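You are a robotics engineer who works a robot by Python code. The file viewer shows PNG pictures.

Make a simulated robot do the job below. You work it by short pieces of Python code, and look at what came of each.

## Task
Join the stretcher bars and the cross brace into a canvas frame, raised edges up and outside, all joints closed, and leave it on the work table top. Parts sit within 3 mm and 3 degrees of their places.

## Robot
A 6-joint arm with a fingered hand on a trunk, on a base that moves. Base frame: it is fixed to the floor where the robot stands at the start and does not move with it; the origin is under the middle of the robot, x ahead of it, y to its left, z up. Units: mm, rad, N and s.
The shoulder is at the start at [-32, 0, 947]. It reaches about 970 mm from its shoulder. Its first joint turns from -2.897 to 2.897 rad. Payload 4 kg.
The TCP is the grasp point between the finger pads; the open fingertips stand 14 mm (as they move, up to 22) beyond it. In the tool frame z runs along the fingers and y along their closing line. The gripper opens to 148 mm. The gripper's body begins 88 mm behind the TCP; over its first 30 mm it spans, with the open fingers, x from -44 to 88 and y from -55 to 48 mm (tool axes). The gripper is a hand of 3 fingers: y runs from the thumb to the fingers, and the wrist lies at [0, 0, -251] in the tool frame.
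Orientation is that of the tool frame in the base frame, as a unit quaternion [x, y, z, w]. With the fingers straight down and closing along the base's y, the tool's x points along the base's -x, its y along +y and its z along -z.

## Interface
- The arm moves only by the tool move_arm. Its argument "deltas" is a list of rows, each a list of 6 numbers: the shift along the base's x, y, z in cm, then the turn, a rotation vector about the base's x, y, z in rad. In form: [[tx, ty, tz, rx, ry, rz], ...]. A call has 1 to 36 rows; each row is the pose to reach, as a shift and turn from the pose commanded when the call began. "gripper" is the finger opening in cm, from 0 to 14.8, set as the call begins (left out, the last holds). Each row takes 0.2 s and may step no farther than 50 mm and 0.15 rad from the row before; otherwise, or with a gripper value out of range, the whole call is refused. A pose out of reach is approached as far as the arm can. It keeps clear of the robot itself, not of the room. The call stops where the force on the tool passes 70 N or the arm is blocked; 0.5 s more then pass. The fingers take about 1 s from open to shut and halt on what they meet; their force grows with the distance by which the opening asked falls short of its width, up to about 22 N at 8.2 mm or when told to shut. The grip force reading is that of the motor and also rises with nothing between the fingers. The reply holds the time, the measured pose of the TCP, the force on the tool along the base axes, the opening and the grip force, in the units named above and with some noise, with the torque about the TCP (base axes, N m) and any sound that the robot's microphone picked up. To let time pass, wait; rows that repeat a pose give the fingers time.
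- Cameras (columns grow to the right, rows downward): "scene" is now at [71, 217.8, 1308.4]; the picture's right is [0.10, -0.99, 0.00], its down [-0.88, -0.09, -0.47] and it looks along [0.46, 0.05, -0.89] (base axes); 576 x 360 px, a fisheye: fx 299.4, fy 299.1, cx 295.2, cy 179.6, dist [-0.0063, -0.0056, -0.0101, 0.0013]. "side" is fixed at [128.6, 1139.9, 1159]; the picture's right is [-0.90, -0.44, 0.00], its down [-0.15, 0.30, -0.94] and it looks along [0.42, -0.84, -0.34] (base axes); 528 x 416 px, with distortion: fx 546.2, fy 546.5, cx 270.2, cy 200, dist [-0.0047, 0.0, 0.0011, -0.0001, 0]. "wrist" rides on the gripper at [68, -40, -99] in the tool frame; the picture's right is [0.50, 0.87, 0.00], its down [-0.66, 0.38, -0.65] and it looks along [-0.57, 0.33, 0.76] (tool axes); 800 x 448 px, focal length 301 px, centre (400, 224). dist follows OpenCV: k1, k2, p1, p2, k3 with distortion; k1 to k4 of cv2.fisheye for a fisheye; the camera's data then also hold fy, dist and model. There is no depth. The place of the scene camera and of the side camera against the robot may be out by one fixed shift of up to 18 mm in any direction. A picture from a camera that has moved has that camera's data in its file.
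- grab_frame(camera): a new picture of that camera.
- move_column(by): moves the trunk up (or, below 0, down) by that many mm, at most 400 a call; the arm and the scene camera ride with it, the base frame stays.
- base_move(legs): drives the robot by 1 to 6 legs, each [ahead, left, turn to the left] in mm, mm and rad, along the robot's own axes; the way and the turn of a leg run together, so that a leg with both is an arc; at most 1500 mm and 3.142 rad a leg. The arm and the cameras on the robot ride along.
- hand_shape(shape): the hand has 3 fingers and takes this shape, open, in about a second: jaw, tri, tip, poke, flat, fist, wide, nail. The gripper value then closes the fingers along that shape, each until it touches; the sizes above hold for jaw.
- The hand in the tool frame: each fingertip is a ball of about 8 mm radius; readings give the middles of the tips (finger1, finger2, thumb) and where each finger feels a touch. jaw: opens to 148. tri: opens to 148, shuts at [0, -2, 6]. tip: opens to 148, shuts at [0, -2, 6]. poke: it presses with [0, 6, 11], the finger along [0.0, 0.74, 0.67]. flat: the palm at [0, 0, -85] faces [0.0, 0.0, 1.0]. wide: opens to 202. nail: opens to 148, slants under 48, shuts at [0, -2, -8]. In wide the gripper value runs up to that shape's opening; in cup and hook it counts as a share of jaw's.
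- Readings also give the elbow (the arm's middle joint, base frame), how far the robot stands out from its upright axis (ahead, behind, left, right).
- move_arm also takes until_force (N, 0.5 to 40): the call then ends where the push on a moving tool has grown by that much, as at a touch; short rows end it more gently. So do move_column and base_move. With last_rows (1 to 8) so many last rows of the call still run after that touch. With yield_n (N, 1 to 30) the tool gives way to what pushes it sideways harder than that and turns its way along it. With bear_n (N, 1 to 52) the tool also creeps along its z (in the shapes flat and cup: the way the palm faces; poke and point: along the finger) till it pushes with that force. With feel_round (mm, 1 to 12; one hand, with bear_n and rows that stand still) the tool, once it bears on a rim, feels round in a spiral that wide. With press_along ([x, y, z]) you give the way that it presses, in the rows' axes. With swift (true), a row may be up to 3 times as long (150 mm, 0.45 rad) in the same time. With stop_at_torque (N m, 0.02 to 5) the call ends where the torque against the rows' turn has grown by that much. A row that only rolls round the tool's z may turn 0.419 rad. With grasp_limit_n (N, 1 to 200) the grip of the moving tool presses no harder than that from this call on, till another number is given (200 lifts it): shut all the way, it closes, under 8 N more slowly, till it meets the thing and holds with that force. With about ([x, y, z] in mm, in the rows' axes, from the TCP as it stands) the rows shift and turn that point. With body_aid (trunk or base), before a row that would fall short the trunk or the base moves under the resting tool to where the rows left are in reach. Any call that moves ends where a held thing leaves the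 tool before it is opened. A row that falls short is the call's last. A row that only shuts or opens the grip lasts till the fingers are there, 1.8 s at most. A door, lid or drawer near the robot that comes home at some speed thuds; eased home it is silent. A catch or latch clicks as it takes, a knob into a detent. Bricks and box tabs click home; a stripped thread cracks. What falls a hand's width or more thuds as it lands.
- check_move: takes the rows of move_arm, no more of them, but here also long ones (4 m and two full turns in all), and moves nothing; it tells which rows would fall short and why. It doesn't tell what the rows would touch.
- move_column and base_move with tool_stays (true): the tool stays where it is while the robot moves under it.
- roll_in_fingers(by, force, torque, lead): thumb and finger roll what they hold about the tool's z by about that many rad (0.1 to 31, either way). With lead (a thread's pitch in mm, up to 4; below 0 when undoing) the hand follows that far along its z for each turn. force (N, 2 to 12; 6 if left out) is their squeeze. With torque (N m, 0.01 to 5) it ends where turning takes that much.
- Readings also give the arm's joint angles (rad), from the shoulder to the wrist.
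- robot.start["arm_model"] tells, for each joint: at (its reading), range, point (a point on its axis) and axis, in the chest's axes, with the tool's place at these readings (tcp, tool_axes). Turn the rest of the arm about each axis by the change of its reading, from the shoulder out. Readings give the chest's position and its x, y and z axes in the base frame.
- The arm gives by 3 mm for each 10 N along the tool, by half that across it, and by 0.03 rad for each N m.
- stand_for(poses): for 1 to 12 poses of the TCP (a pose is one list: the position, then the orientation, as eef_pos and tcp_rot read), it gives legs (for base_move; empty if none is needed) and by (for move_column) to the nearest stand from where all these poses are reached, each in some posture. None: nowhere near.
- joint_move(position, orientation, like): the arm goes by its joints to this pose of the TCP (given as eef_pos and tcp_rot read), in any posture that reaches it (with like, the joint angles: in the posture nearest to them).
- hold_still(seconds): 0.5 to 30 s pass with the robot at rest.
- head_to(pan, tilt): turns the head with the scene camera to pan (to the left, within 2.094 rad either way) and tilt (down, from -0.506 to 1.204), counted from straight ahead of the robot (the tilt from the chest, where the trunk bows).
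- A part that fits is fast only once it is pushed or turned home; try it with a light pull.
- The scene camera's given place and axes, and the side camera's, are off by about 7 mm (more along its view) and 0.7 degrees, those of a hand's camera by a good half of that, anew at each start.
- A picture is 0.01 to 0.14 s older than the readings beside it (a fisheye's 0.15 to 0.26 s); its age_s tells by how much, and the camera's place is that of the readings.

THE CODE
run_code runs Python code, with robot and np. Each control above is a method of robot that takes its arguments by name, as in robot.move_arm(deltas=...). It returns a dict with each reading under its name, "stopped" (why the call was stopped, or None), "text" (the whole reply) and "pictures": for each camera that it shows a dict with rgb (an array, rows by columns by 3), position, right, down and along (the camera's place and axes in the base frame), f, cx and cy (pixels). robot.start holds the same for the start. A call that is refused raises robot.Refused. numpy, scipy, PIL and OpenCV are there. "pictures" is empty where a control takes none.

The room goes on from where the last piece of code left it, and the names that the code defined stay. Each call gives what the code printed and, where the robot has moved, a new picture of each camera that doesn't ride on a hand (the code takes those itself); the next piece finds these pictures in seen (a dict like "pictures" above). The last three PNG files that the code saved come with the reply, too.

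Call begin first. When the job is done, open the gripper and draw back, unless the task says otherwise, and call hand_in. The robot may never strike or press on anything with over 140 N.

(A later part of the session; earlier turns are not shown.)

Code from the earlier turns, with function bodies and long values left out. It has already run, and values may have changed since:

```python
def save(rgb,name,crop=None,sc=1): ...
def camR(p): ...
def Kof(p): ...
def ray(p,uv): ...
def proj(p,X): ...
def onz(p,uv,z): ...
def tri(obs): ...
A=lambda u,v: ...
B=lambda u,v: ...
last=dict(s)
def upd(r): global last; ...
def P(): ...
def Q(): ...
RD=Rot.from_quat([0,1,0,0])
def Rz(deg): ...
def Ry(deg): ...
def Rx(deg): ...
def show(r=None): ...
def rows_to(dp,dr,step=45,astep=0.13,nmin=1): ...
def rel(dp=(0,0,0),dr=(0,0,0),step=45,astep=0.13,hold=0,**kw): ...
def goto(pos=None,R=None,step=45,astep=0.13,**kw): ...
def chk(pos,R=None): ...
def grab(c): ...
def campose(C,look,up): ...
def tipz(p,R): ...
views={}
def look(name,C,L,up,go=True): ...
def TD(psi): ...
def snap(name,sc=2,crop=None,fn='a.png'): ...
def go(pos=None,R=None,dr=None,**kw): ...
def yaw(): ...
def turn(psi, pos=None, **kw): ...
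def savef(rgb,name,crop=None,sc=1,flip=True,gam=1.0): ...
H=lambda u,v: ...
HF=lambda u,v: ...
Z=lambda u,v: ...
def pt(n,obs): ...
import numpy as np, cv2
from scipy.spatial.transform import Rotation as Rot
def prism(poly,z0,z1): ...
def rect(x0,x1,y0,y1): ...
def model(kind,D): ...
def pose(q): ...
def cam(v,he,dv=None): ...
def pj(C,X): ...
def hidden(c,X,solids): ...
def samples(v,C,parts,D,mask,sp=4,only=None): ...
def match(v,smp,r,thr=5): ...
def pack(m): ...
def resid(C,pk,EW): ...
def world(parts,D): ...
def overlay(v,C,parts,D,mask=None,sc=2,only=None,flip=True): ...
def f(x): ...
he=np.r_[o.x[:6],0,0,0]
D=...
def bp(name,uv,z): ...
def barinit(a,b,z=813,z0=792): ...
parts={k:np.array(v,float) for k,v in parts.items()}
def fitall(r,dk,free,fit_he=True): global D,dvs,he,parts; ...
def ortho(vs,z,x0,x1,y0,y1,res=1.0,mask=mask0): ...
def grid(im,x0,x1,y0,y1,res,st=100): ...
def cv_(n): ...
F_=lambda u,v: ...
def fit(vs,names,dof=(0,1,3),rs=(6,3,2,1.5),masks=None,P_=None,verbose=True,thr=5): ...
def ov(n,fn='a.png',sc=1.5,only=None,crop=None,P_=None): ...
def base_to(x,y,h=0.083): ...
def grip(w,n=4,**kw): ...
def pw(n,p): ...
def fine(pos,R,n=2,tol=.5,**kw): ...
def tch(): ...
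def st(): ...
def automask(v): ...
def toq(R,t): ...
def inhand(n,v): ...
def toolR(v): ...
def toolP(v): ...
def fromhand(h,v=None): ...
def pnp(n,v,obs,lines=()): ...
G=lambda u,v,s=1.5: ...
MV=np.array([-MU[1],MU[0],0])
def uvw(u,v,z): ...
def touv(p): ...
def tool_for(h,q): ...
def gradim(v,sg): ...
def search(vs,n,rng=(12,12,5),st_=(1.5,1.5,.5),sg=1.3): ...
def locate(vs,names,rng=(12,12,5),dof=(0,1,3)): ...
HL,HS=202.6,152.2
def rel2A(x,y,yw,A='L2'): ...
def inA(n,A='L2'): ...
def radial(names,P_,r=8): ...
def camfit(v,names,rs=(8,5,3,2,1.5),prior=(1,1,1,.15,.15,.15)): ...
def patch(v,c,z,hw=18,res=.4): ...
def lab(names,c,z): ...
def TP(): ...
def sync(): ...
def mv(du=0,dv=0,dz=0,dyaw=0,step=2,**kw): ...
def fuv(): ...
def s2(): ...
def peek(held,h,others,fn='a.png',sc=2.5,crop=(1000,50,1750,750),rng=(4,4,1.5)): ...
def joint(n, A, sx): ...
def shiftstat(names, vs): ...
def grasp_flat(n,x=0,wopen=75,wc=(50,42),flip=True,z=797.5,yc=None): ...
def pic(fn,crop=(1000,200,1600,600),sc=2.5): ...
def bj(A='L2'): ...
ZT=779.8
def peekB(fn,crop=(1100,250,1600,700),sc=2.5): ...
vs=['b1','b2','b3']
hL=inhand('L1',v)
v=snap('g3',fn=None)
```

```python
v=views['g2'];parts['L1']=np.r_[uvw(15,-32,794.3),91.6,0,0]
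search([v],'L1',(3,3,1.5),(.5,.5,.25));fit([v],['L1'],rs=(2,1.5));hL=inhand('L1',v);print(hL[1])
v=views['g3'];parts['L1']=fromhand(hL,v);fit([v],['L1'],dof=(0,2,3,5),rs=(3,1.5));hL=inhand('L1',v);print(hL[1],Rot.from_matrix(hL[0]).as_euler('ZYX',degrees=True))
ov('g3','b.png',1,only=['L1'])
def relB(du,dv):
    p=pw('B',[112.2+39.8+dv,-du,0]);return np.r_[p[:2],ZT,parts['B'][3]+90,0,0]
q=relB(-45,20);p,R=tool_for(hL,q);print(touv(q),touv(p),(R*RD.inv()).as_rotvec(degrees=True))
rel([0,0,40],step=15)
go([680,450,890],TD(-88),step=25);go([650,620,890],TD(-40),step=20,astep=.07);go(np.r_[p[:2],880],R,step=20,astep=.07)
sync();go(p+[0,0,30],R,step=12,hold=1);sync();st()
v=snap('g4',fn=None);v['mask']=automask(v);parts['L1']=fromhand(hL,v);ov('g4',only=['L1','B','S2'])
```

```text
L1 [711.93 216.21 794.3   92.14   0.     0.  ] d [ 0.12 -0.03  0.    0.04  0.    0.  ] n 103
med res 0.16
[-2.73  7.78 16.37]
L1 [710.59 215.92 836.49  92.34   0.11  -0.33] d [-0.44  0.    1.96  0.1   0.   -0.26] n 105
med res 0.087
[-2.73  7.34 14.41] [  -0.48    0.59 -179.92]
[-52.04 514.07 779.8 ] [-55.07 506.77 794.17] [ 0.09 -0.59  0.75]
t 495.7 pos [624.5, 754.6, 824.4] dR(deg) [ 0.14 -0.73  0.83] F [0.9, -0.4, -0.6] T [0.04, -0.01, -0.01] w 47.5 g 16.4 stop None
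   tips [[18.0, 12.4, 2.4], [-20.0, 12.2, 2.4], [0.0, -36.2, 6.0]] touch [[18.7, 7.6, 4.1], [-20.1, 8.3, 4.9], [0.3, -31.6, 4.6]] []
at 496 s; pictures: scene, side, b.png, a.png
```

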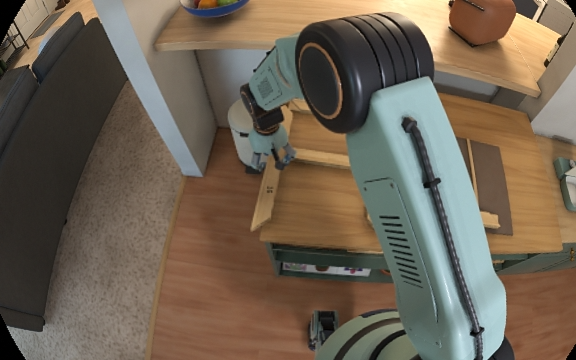

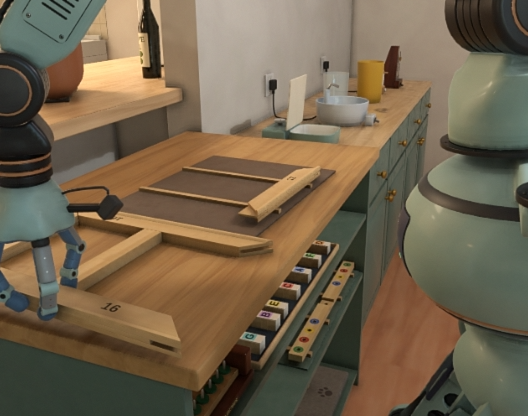

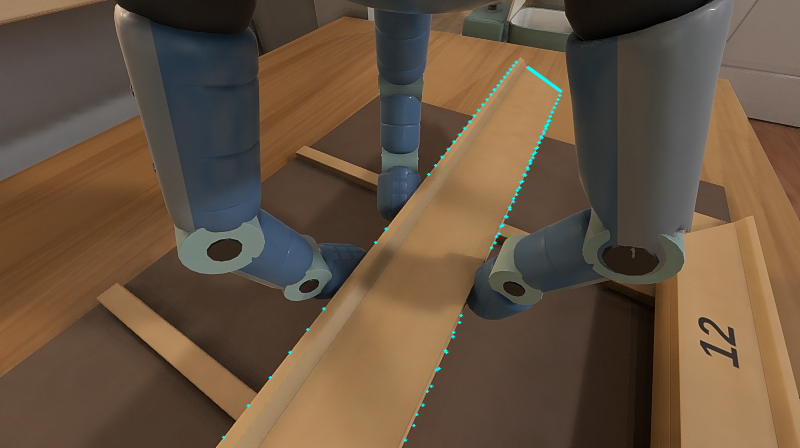

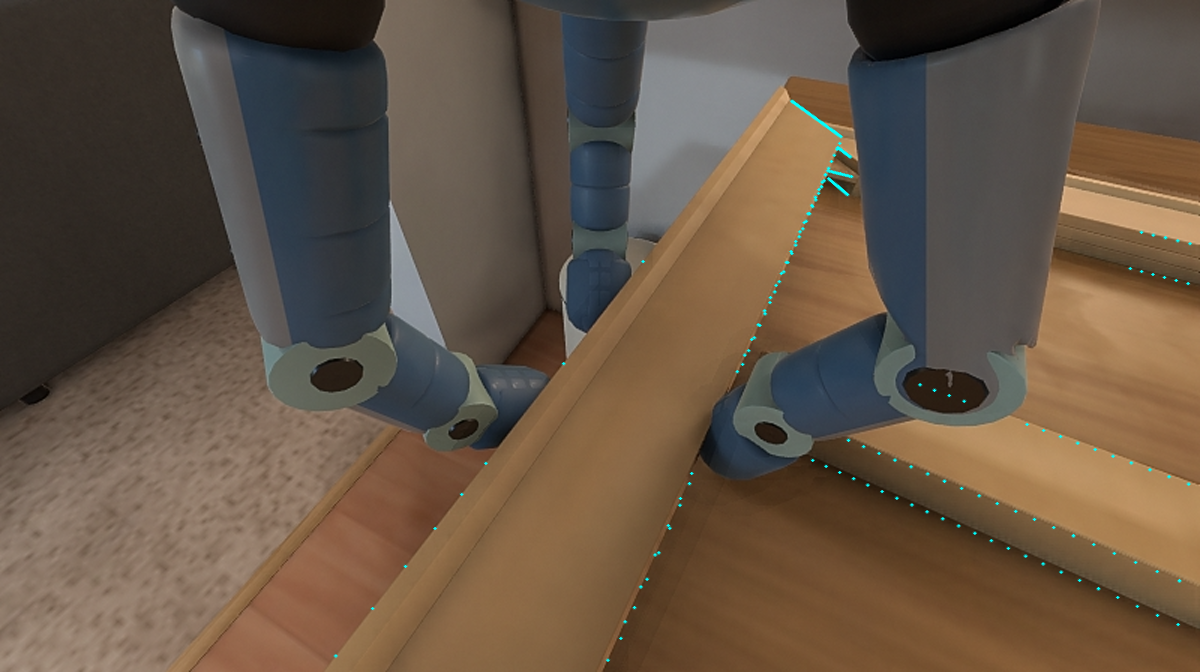

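```python
rel([0,0,-18],step=2,until_force=2.5);sync();s2()
rel([0,0,-15],step=1,until_force=2.5);sync();s2();st()
v=snap('g4',fn=None);v['mask']=automask(v);parts['L1']=fromhand(hL,v);print(parts['L1'],touv(parts['L1']));ov('g4',only=['L1','B','S2'])
```

```text
t 498.4 tcp uv [-54.29 505.4  805.6 ] F uvz [-1.43 -0.95 -2.3 ] T [0.01, -0.03, 0.02] g 17.0 ['stops so far: 1']
t 501.6 tcp uv [-53.78 505.79 795.  ] F uvz [-0.17  0.81  0.8 ] T [0.01, 0.0, -0.01] g 17.2 ['stops so far: 1', "stopped in row 13: the force on the tool changed by as much as was asked; the commanded pose now lies on the row's line, as far along as the tool got"]
t 501.6 pos [624.8, 754.3, 795.0] dR(deg) [ 0.14 -0.84  0.87] F [-0.2, 0.8, 0.8] T [0.01, 0.0, -0.01] w 47.9 g 17.2 stop stopped in row 13: the force on the tool changed by as much as was asked; the commanded pose now lies on the row's line, as far along as the tool got
   tips [[18.0, 12.4, 2.4], [-20.0, 12.2, 2.4], [0.6, -35.2, 6.5]] touch [[18.0, 8.3, 4.4], [-20.0, 8.7, 4.2], [0.2, -31.9, 5.8]] ["stopped in row 13: the force on the tool changed by as much as was asked; the commanded pose now lies on the row's line, as far along as the tool got"]
[ 627.71  761.72  780.67 -178.65   -0.06    0.27] [-50.62 513.1  780.67]
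at 502 s; pictures: scene, side, a.png
```

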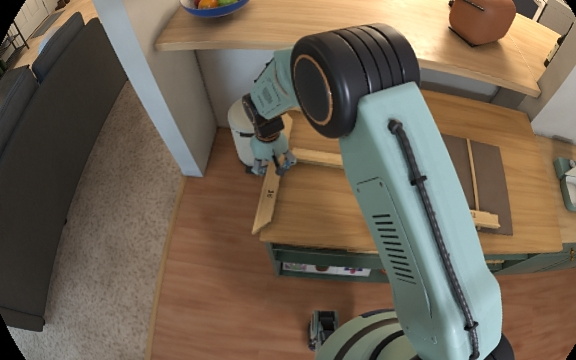

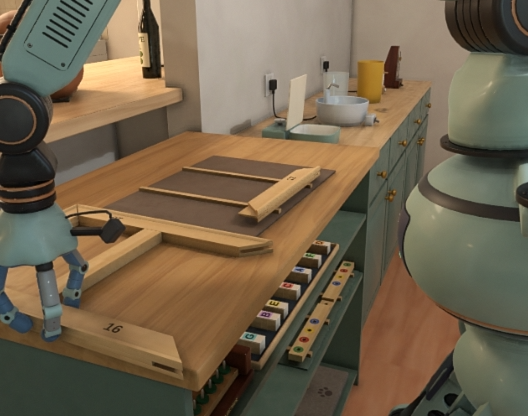

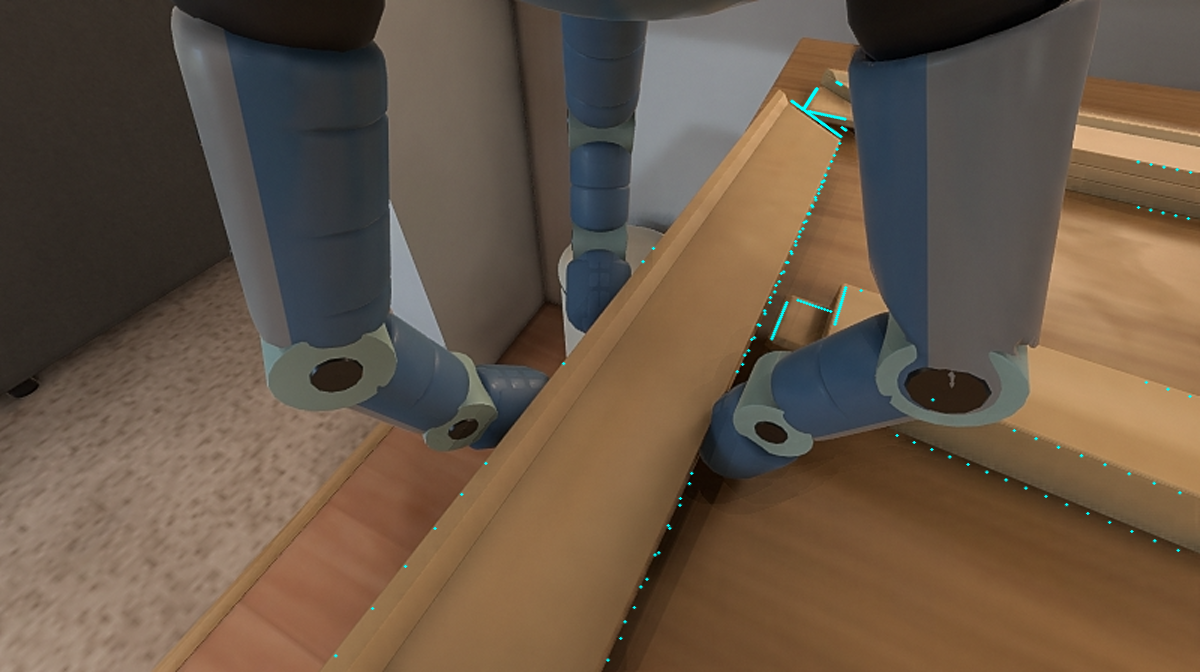

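```python
mv(du=10,dv=-3,dz=.5,step=1,hold=1);sync();s2()
grip(52,3);st();grip(60,3);st()
v=snap('g4',fn=None);v['mask']=automask(v);parts['L1']=fromhand(hL,v);parts['L1'][2]=ZT;parts['L1'][4:]=0
fit([v],['L1'],rs=(4,2,1.5));print(touv(parts['L1']),bj('L1'));ov('g4',only=['L1','B','S2'])
```

```text
t 504.7 tcp uv [-44.78 502.87 796.2 ] F uvz [ 1.18 -0.64 -0.3 ] T [0.0, -0.01, 0.01] g 16.7 ['stops so far: 1']
t 505.7 pos [633.7, 751.1, 797.1] dR(deg) [ 0.11 -0.8   0.92] F [0.0, 0.5, -0.1] T [0.01, -0.02, -0.01] w 52.4 g 0.1 stop None
   tips [[21.0, 15.1, 4.0], [-21.9, 14.7, 4.4], [-0.2, -38.1, 6.6]] touch [[19.9, 7.8, 3.6], [-22.2, 8.2, 4.4], [0.7, -31.6, 3.7]] []
t 506.7 pos [633.6, 750.8, 797.3] dR(deg) [ 0.11 -0.8   0.92] F [0.3, -0.2, 0.3] T [-0.01, 0.01, -0.01] w 61.2 g 0.0 stop None
   tips [[32.7, 18.8, 6.5], [-33.2, 19.0, 6.2], [0.6, -38.6, 5.8]] touch [None, None, [0.3, -31.4, 3.6]] []
L1 [ 637.75  760.    779.8  -178.73    0.      0.  ] d [ 1.09  0.87  0.   -0.06  0.    0.  ] n 93
med res 0.212
[-40.64 511.03 779.8 ] [-33.52  17.14  -0.04]
at 507 s; pictures: scene, side, a.png
```

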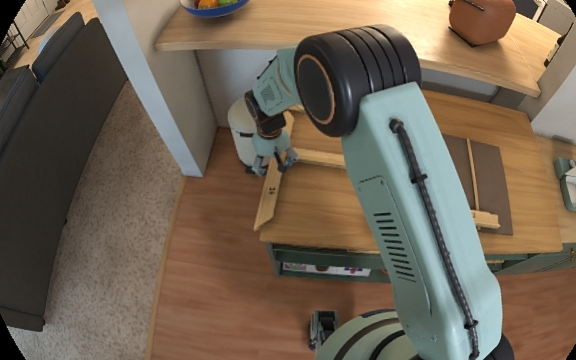

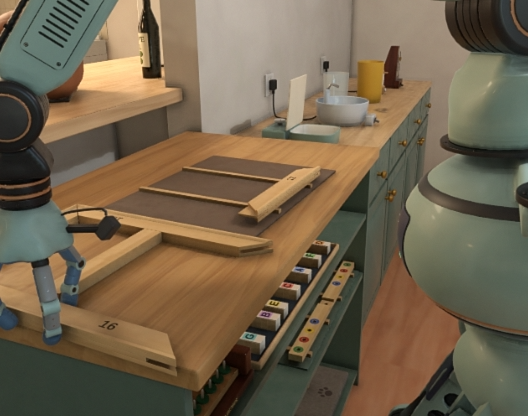

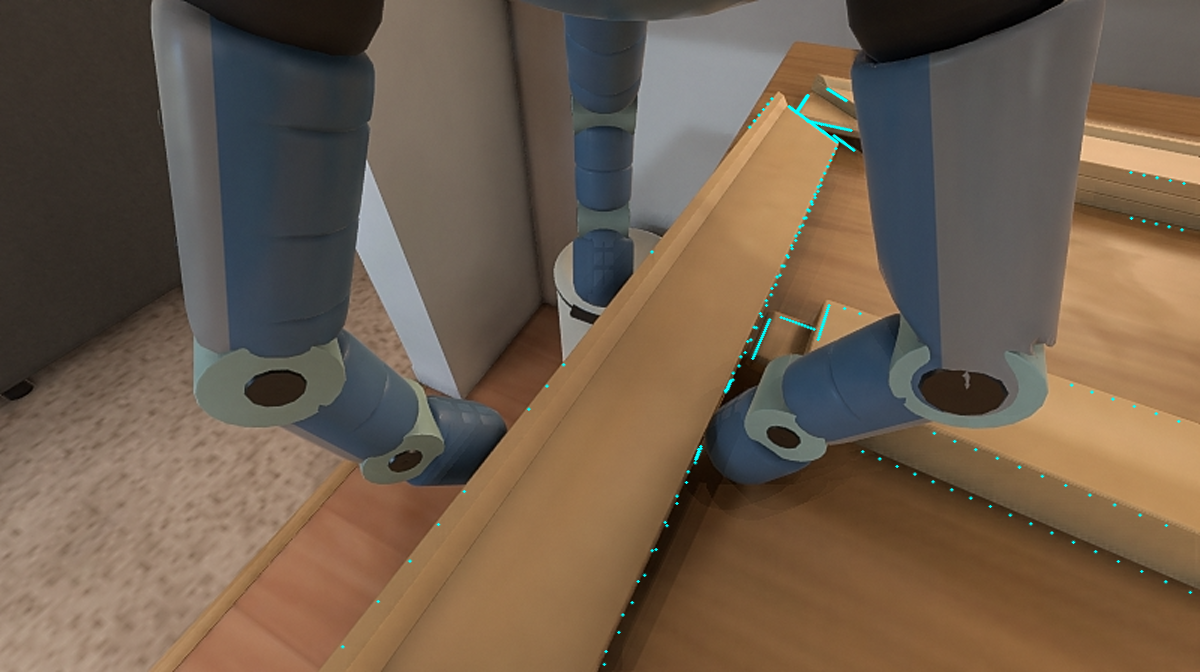

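```python
mv(dv=-2,step=1);grip(78,3);rel([0,0,50],step=8);grip(148)
go(uvw(-40,440,865),TD(55));snap('b1',fn=None)
go(uvw(-90,450,880),TD(10));snap('b2',fn=None)
go(uvw(90,440,880),TD(20));snap('b3',fn=None)
vs=['b1','b2','b3']
locate(vs,['L1','B','S2'],rng=(3,3,1));print(bj('L1'),joint('S2','L1',1));ov('b1','a.png');ov('b3','b.png')
```

```text
L1 uvz [-42.65 511.4  779.8 ] yaw-2 -180.99 rp [0. 0.] moved [-2.02  0.3   0.   -0.26]
B uvz [ -8.01 342.53 779.8 ] yaw-2 89.27 rp [0. 0.] moved [1.31 1.1  0.   0.05]
S2 uvz [196.18 342.68 779.8 ] yaw-2 89.6 rp [0. 0.] moved [ 1.04 -0.4   0.    0.36]
[-37.04  16.24   0.27] [37.54 12.37  0.59]
at 520 s; pictures: scene, side, a.png, b.png
```

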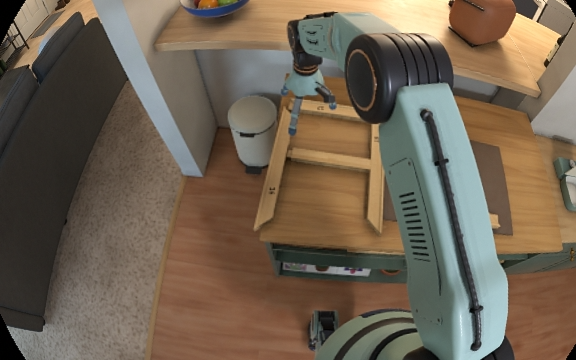

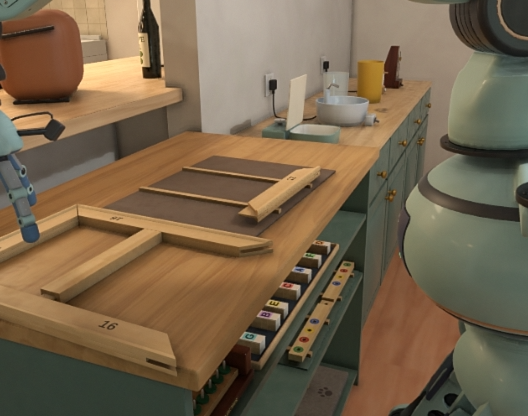

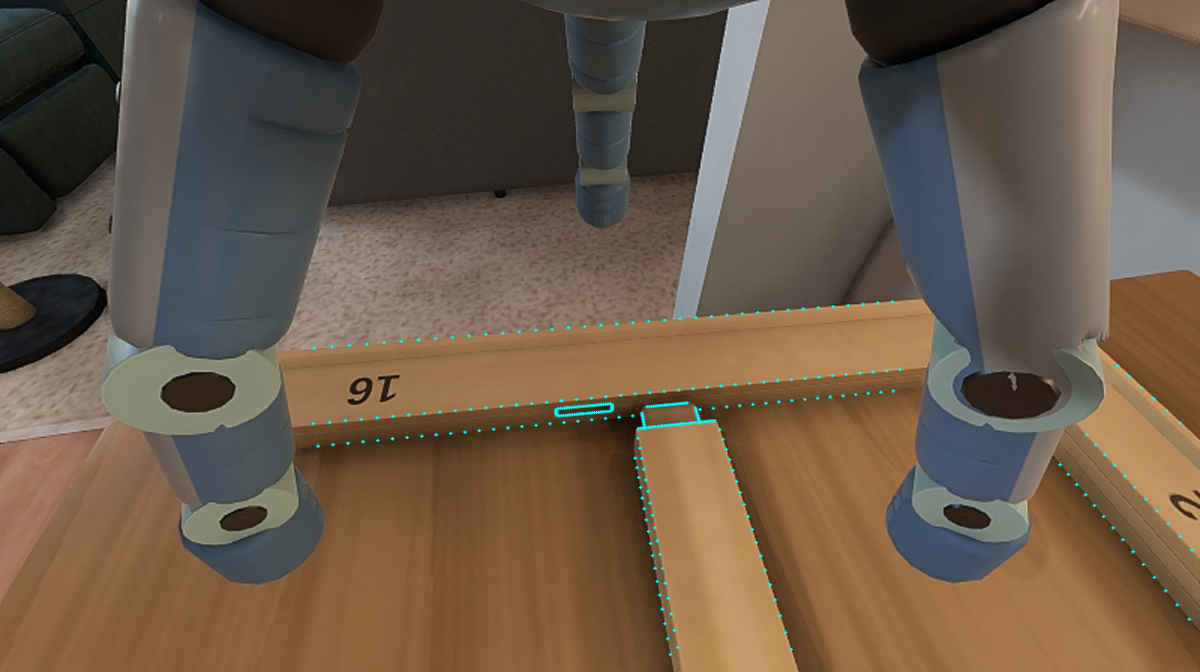

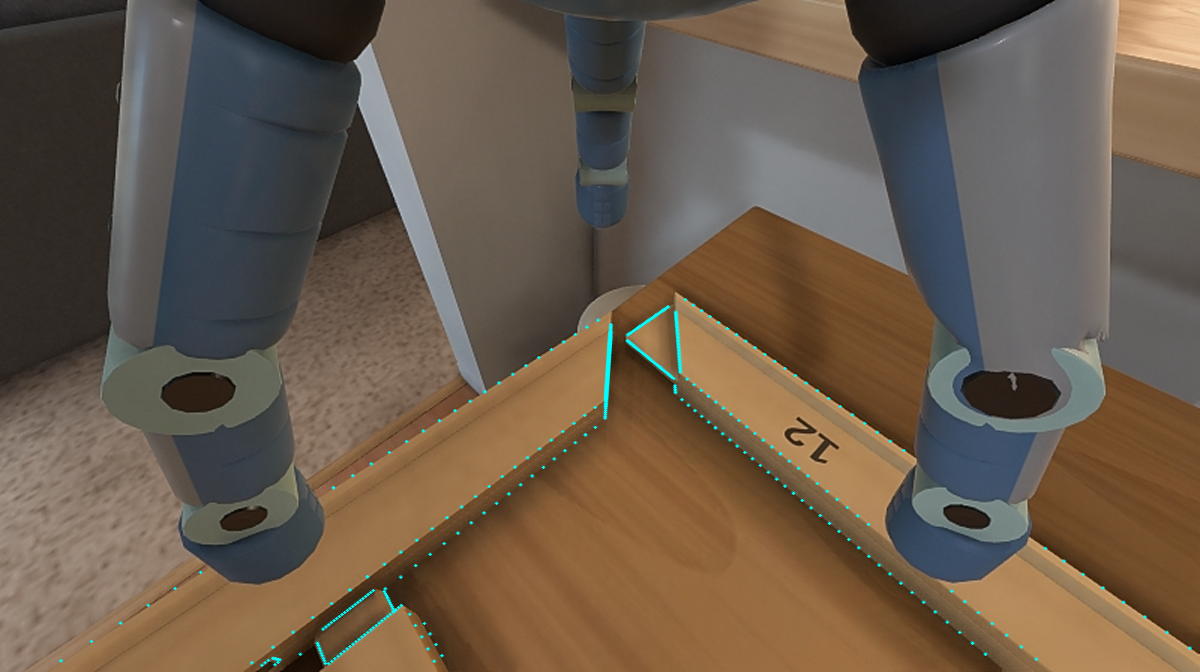

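```python
go(uvw(-60,480,880),TD(1))
grasp_flat('L1',40,wopen=72,wc=(54,48),z=797.3)
def peekL(fn,h=None,crop=(900,50,1700,800),sc=2.5):
    v=snap('g',fn=None);v['mask']=automask(v)
    if h is not None: q=fromhand(h,v);q[2]=ZT;q[4:]=0;parts['L1']=q
    keep=parts['L1'].copy(); fit([v],['L1'],rs=(3,2,1.5),verbose=False)
    im=np.hstack([cv2.resize(np.ascontiguousarray(v['rgb'][::-1,::-1]),None,fx=sc,fy=sc,interpolation=cv2.INTER_CUBIC)[crop[1]:crop[3],crop[0]:crop[2]],overlay(v,cam(v,he),parts,D,v['mask'],sc,['B','L1','S2'])[crop[1]:crop[3],crop[0]:crop[2]]])
    save(im,fn);print('L1',touv(parts['L1']),'fit moved',(parts['L1']-keep)[:4],'brace joint',bj('L1'),'corner',joint('S2','L1',1))
peekL('a.png');hL=inhand('L1',views['g']);j=bj('L1')
mv(du=20,dv=(17-j[1])-.25,dyaw=j[2],step=1.2,hold=1);s2();peekL('b.png',hL)
```

```text
grasp err [ 0.92  1.02 -0.4 ] None
t 529.9 pos [598.0, 750.3, 798.0] dR(deg) [ 0.   -0.23  1.03] F [-0.8, 0.5, 0.8] T [0.0, 0.04, 0.04] w 50.8 g 7.8 stop None
   tips [[23.4, 14.4, 4.0], [-23.0, 15.1, 4.4], [-0.1, -36.3, 6.1]] touch [[22.6, 8.5, 4.2], [-23.2, 9.4, 3.3], [-0.2, -30.7, 6.3]] []
L1 [-44.71 511.42 779.8 ] fit moved [-2.06 -0.06  0.   -0.12] brace joint [-39.22  16.14   0.39] corner [39.62 11.83  0.71]
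t 534.2 tcp uv [-62.4  502.58 797.5 ] F uvz [-2.08  0.57 -0.3 ] T [-0.06, 0.01, -0.03] g 7.5 ['stops so far: 1']
L1 [-25.33 513.17 779.8 ] fit moved [-0.66  0.2   0.    0.4 ] brace joint [-18.94  18.58  -0.53] corner [20.03 17.55 -0.21]
at 535 s; pictures: scene, side, a.png, b.png
```

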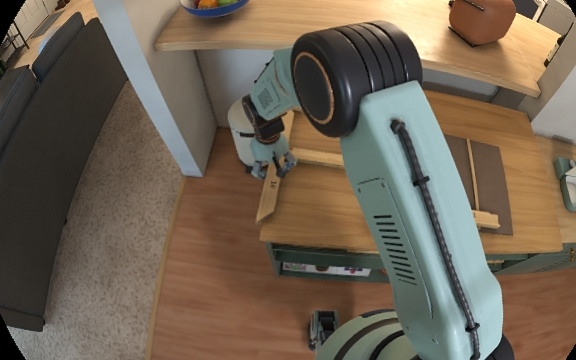

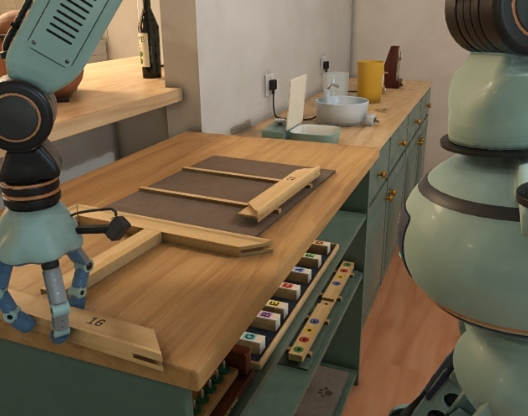

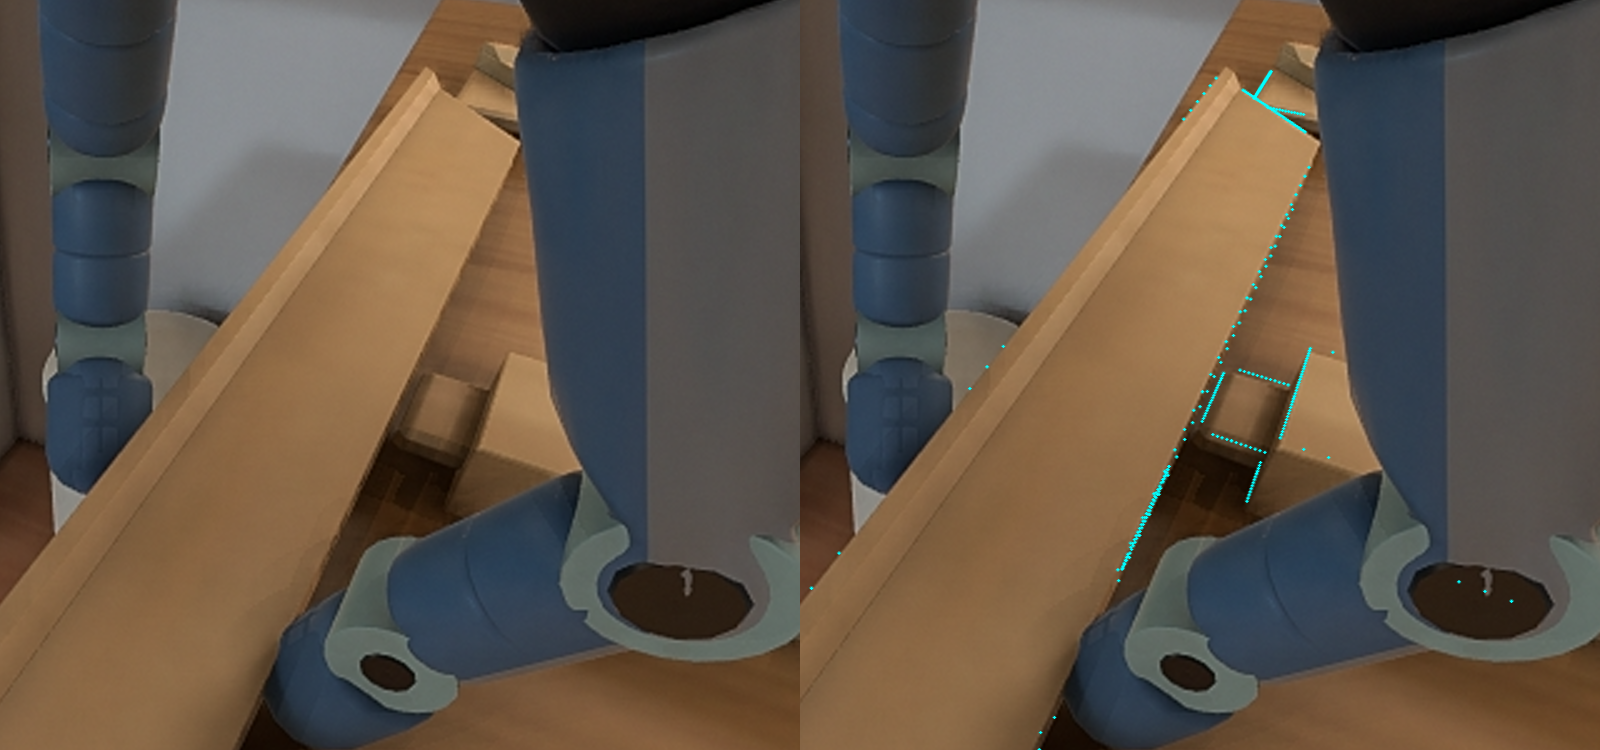

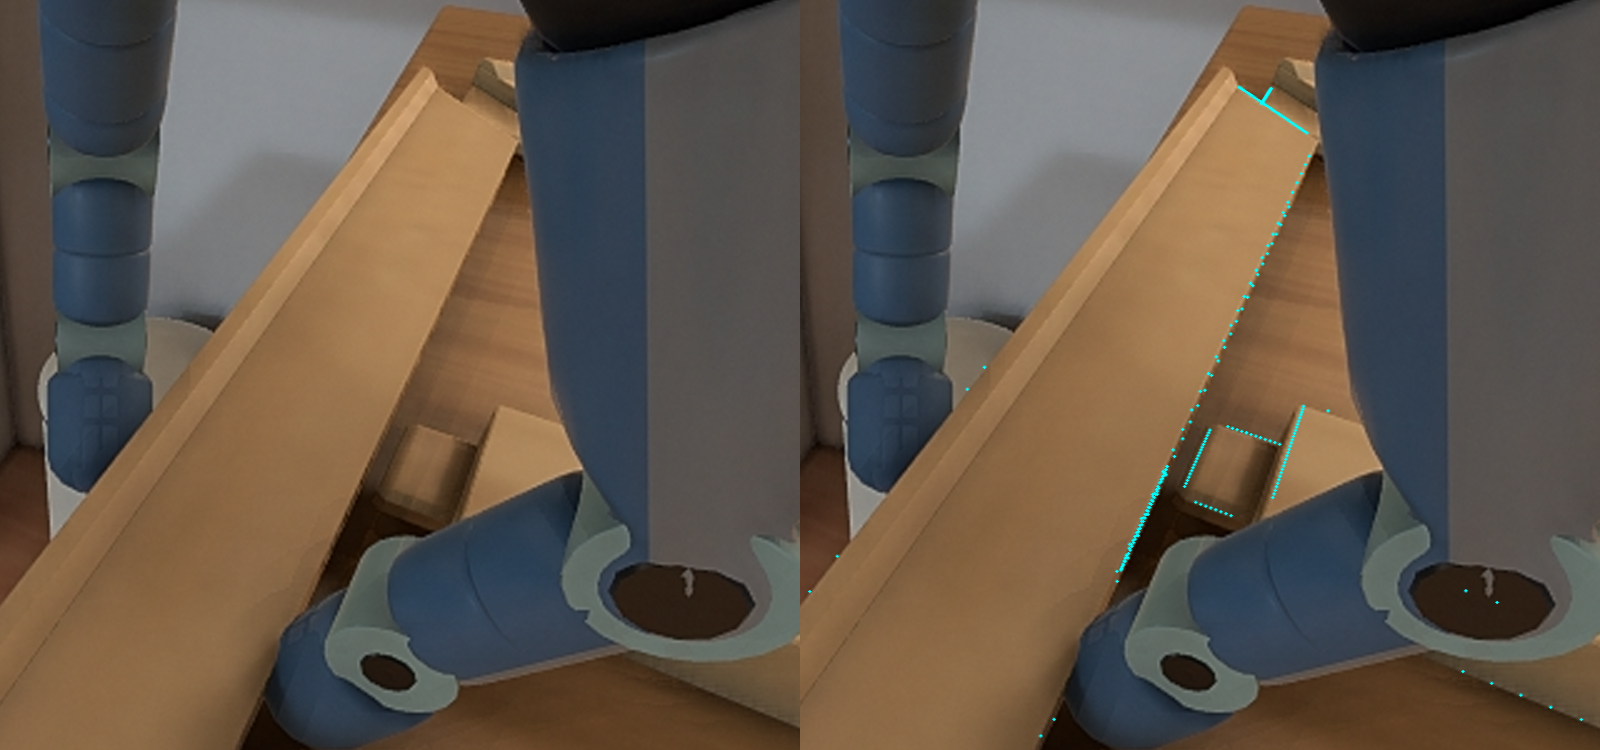

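```python
mv(du=17,dv=-2.2,dyaw=-.3,step=1.2,hold=1);s2();peekL('a.png',hL)
grip(58,3);grip(76,3);rel([0,0,50],step=8);grip(148)
go(uvw(-10,440,860),TD(58));snap('b1',fn=None)
go(uvw(90,440,880),TD(20));snap('b3',fn=None)
go(uvw(-60,450,870),TD(25));snap('b2',fn=None)
vs=['b1','b2','b3']
locate(vs,['L1','B','S2'],rng=(4,4,1.5));print(bj('L1'),joint('S2','L1',1));ov('b3','b.png')
savef(views['b1']['rgb'],'c.png',(300,100,500,230),6)
```

```text
t 538.2 tcp uv [-44.92 501.57 797.  ] F uvz [-1.08  0.64  0.3 ] T [-0.01, 0.0, 0.04] g 7.8 ['stops so far: 1']
L1 [ -4.06 509.92 779.8 ] fit moved [2.28 0.44 0.   0.4 ] brace joint [ 2.29 15.41 -0.49] corner [-1.24 14.21 -0.16]
L1 uvz [ -8.12 510.42 779.8 ] yaw-2 -180.79 rp [0. 0.] moved [-4.07  0.35  0.   -0.55]
B uvz [ -8.53 342.09 779.8 ] yaw-2 89.62 rp [0. 0.] moved [-0.51 -0.46  0.    0.35]
S2 uvz [194.68 342.06 779.8 ] yaw-2 89.54 rp [0. 0.] moved [-1.48 -0.67  0.   -0.06]
[-1.09 16.31  0.41] [ 1.63 13.35  0.32]
at 551 s; pictures: scene, side, a.png, b.png, c.png
```

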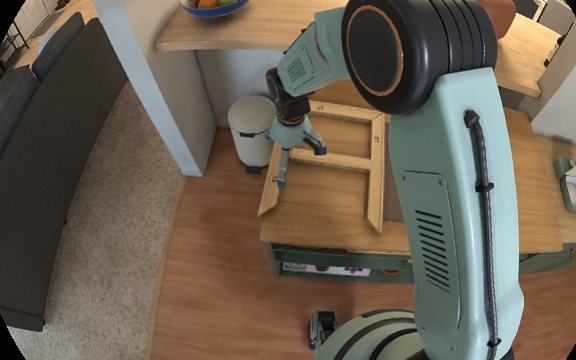

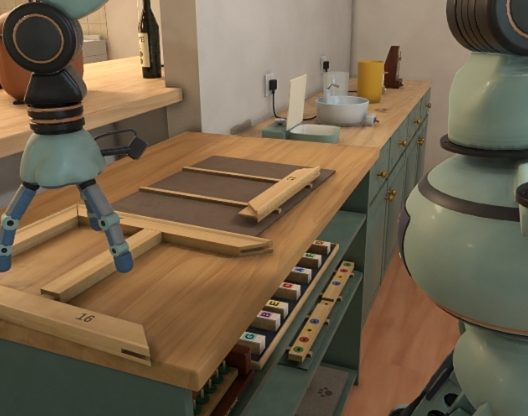

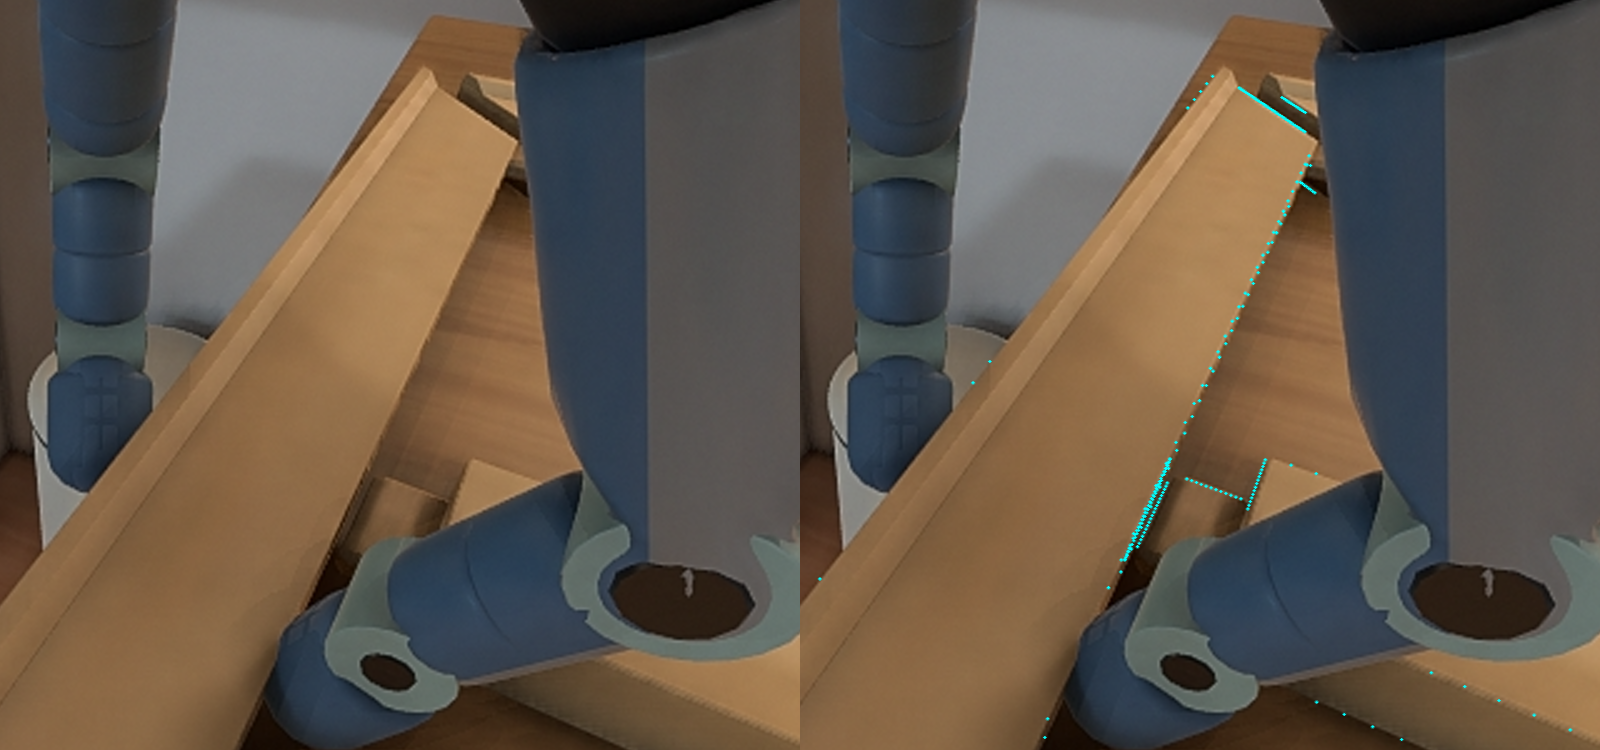

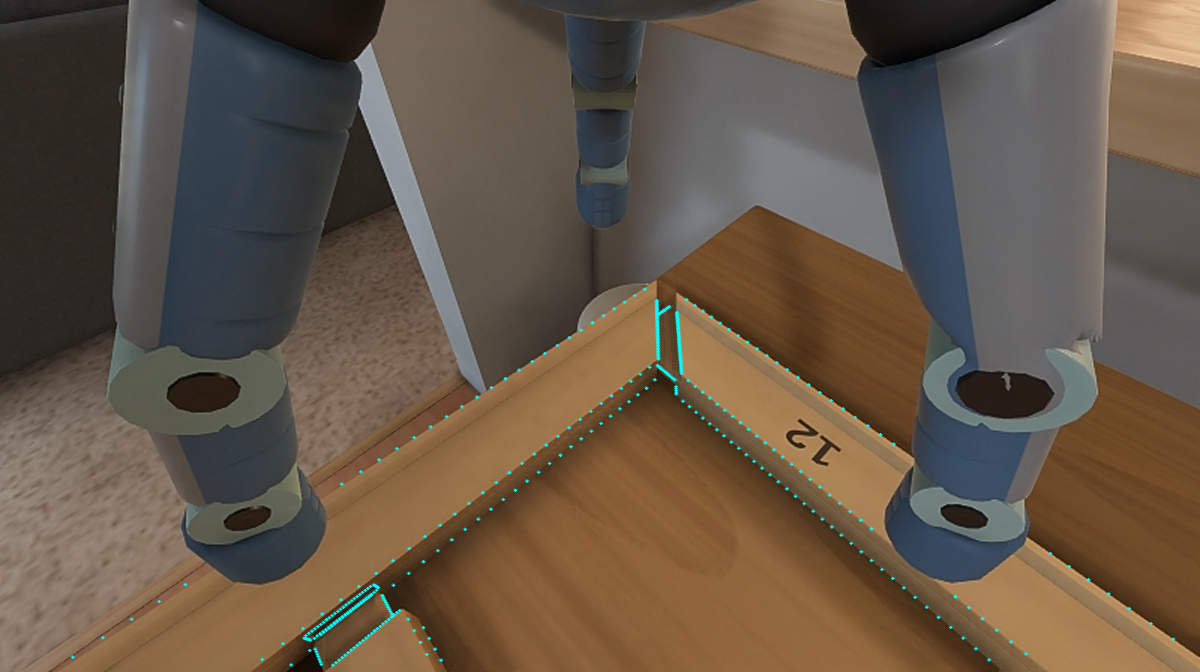

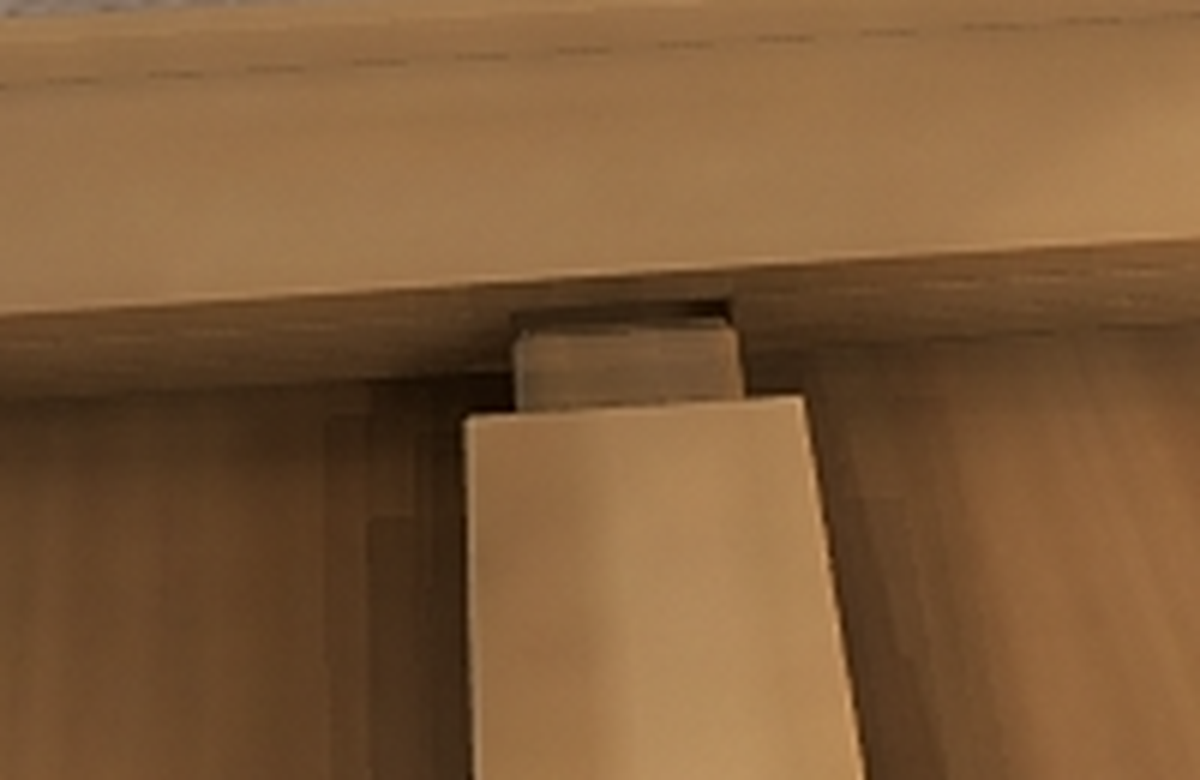

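```python
go(uvw(-20,520,880),TD(-60)); go(uvw(-8,568,860),TD(-178.7)); sync()
go(uvw(-8,568,798),TD(-178.7),step=6,until_force=2.5,hold=1); sync(); s2()
mv(dv=-14,step=1,until_force=3,hold=1); sync(); s2(); print(last.get('touch'))
v=snap('g',fn=None); parts['L1'][:3]-=4*MV; locate([v],['L1','B'],rng=(1.5,6,1.5)); print(bj('L1')); ov('g')
```

```text
t 560.6 tcp uv [ -8.15 568.93 796.9 ] F uvz [-0.71 -0.38  0.9 ] T [0.0, 0.02, 0.02] g 0.0 ['stops so far: 1']
t 563.8 tcp uv [ -8.45 554.73 796.2 ] F uvz [0.51 0.28 0.4 ] T [0.02, 0.02, 0.0] g 0.1 ['stops so far: 1']
None
L1 uvz [ -7.58 505.9  779.8 ] yaw-2 -180.23 rp [0. 0.] moved [ 0.56 -0.5   0.    0.56]
B uvz [ -8.73 342.52 779.8 ] yaw-2 89.33 rp [0. 0.] moved [-0.22  0.42  0.   -0.29]
[-0.36 11.38 -0.44]
at 564 s; pictures: scene, side, a.png
```

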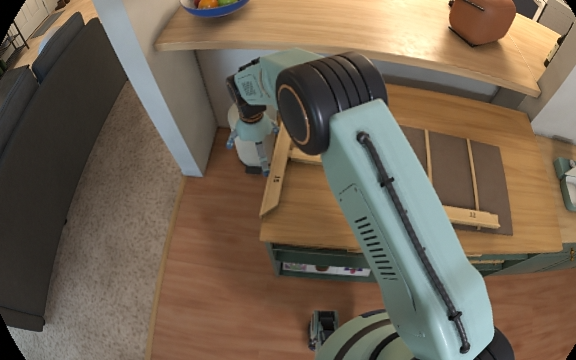

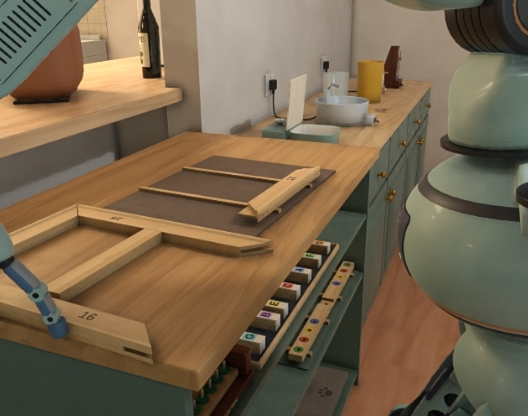

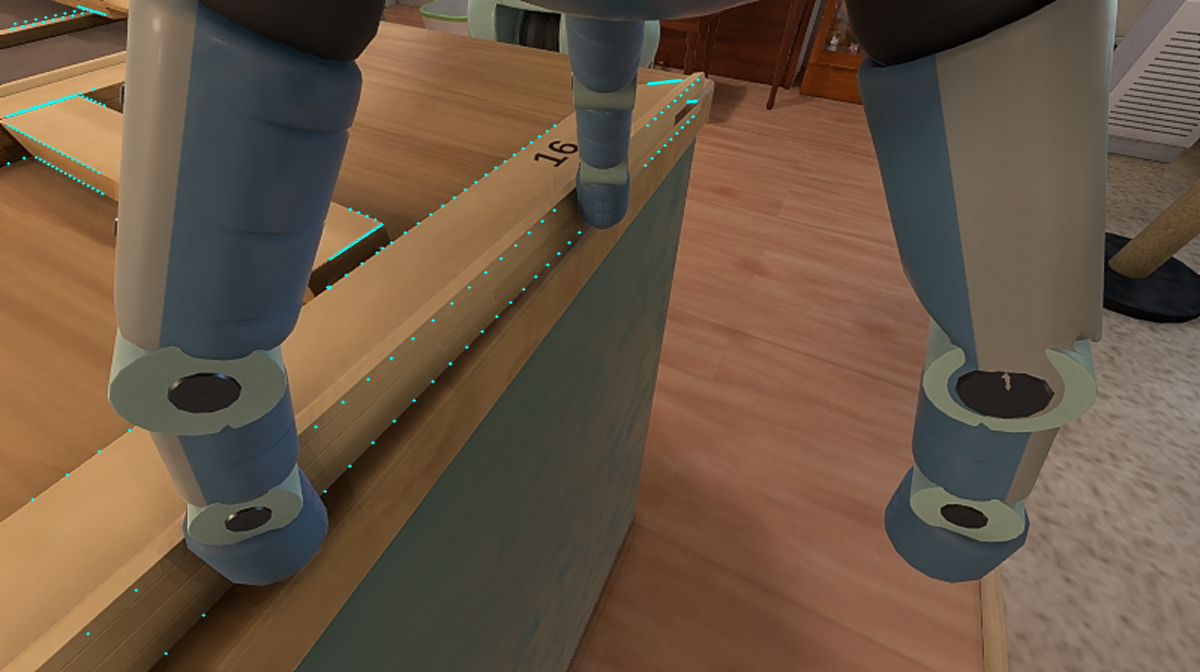

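```python
mv(dv=-8,dz=1.5,dyaw=-.45,step=.8,hold=1); sync(); s2()
v=snap('g',fn=None); parts['L1'][:3]-=8*MV; locate([v],['L1'],rng=(1.5,4,1.5)); print(bj('L1')); savef(v['rgb'],'a.png',(480,200,640,360),4)
mv(dv=-5,step=.7,hold=2); sync(); s2()
v=snap('g',fn=None); parts['L1'][:3]-=3*MV; locate([v],['L1'],rng=(1.5,4,1.5)); print(bj('L1')); savef(v['rgb'],'b.png',(480,200,640,360),4)
```

```text
t 566.8 tcp uv [ -8.14 546.22 798.3 ] F uvz [-0.1  0.1  0.5] T [0.01, 0.02, -0.04] g 0.2 ['stops so far: 1']
L1 uvz [-10.09 495.92 779.8 ] yaw-2 -181.32 rp [0. 0.] moved [-2.44 -2.06  0.   -1.09]
[-3.62  1.33  0.65]
t 569.6 tcp uv [ -8.17 542.42 799.  ] F uvz [-0.11  2.71  0.9 ] T [0.04, 0.0, 0.03] g 0.1 ['stops so far: 1']
L1 uvz [ -8.93 493.44 779.8 ] yaw-2 -180.6 rp [0. 0.] moved [1.14 0.56 0.   0.72]
[-1.92 -1.09 -0.07]
at 570 s; pictures: scene, side, a.png, b.png
```

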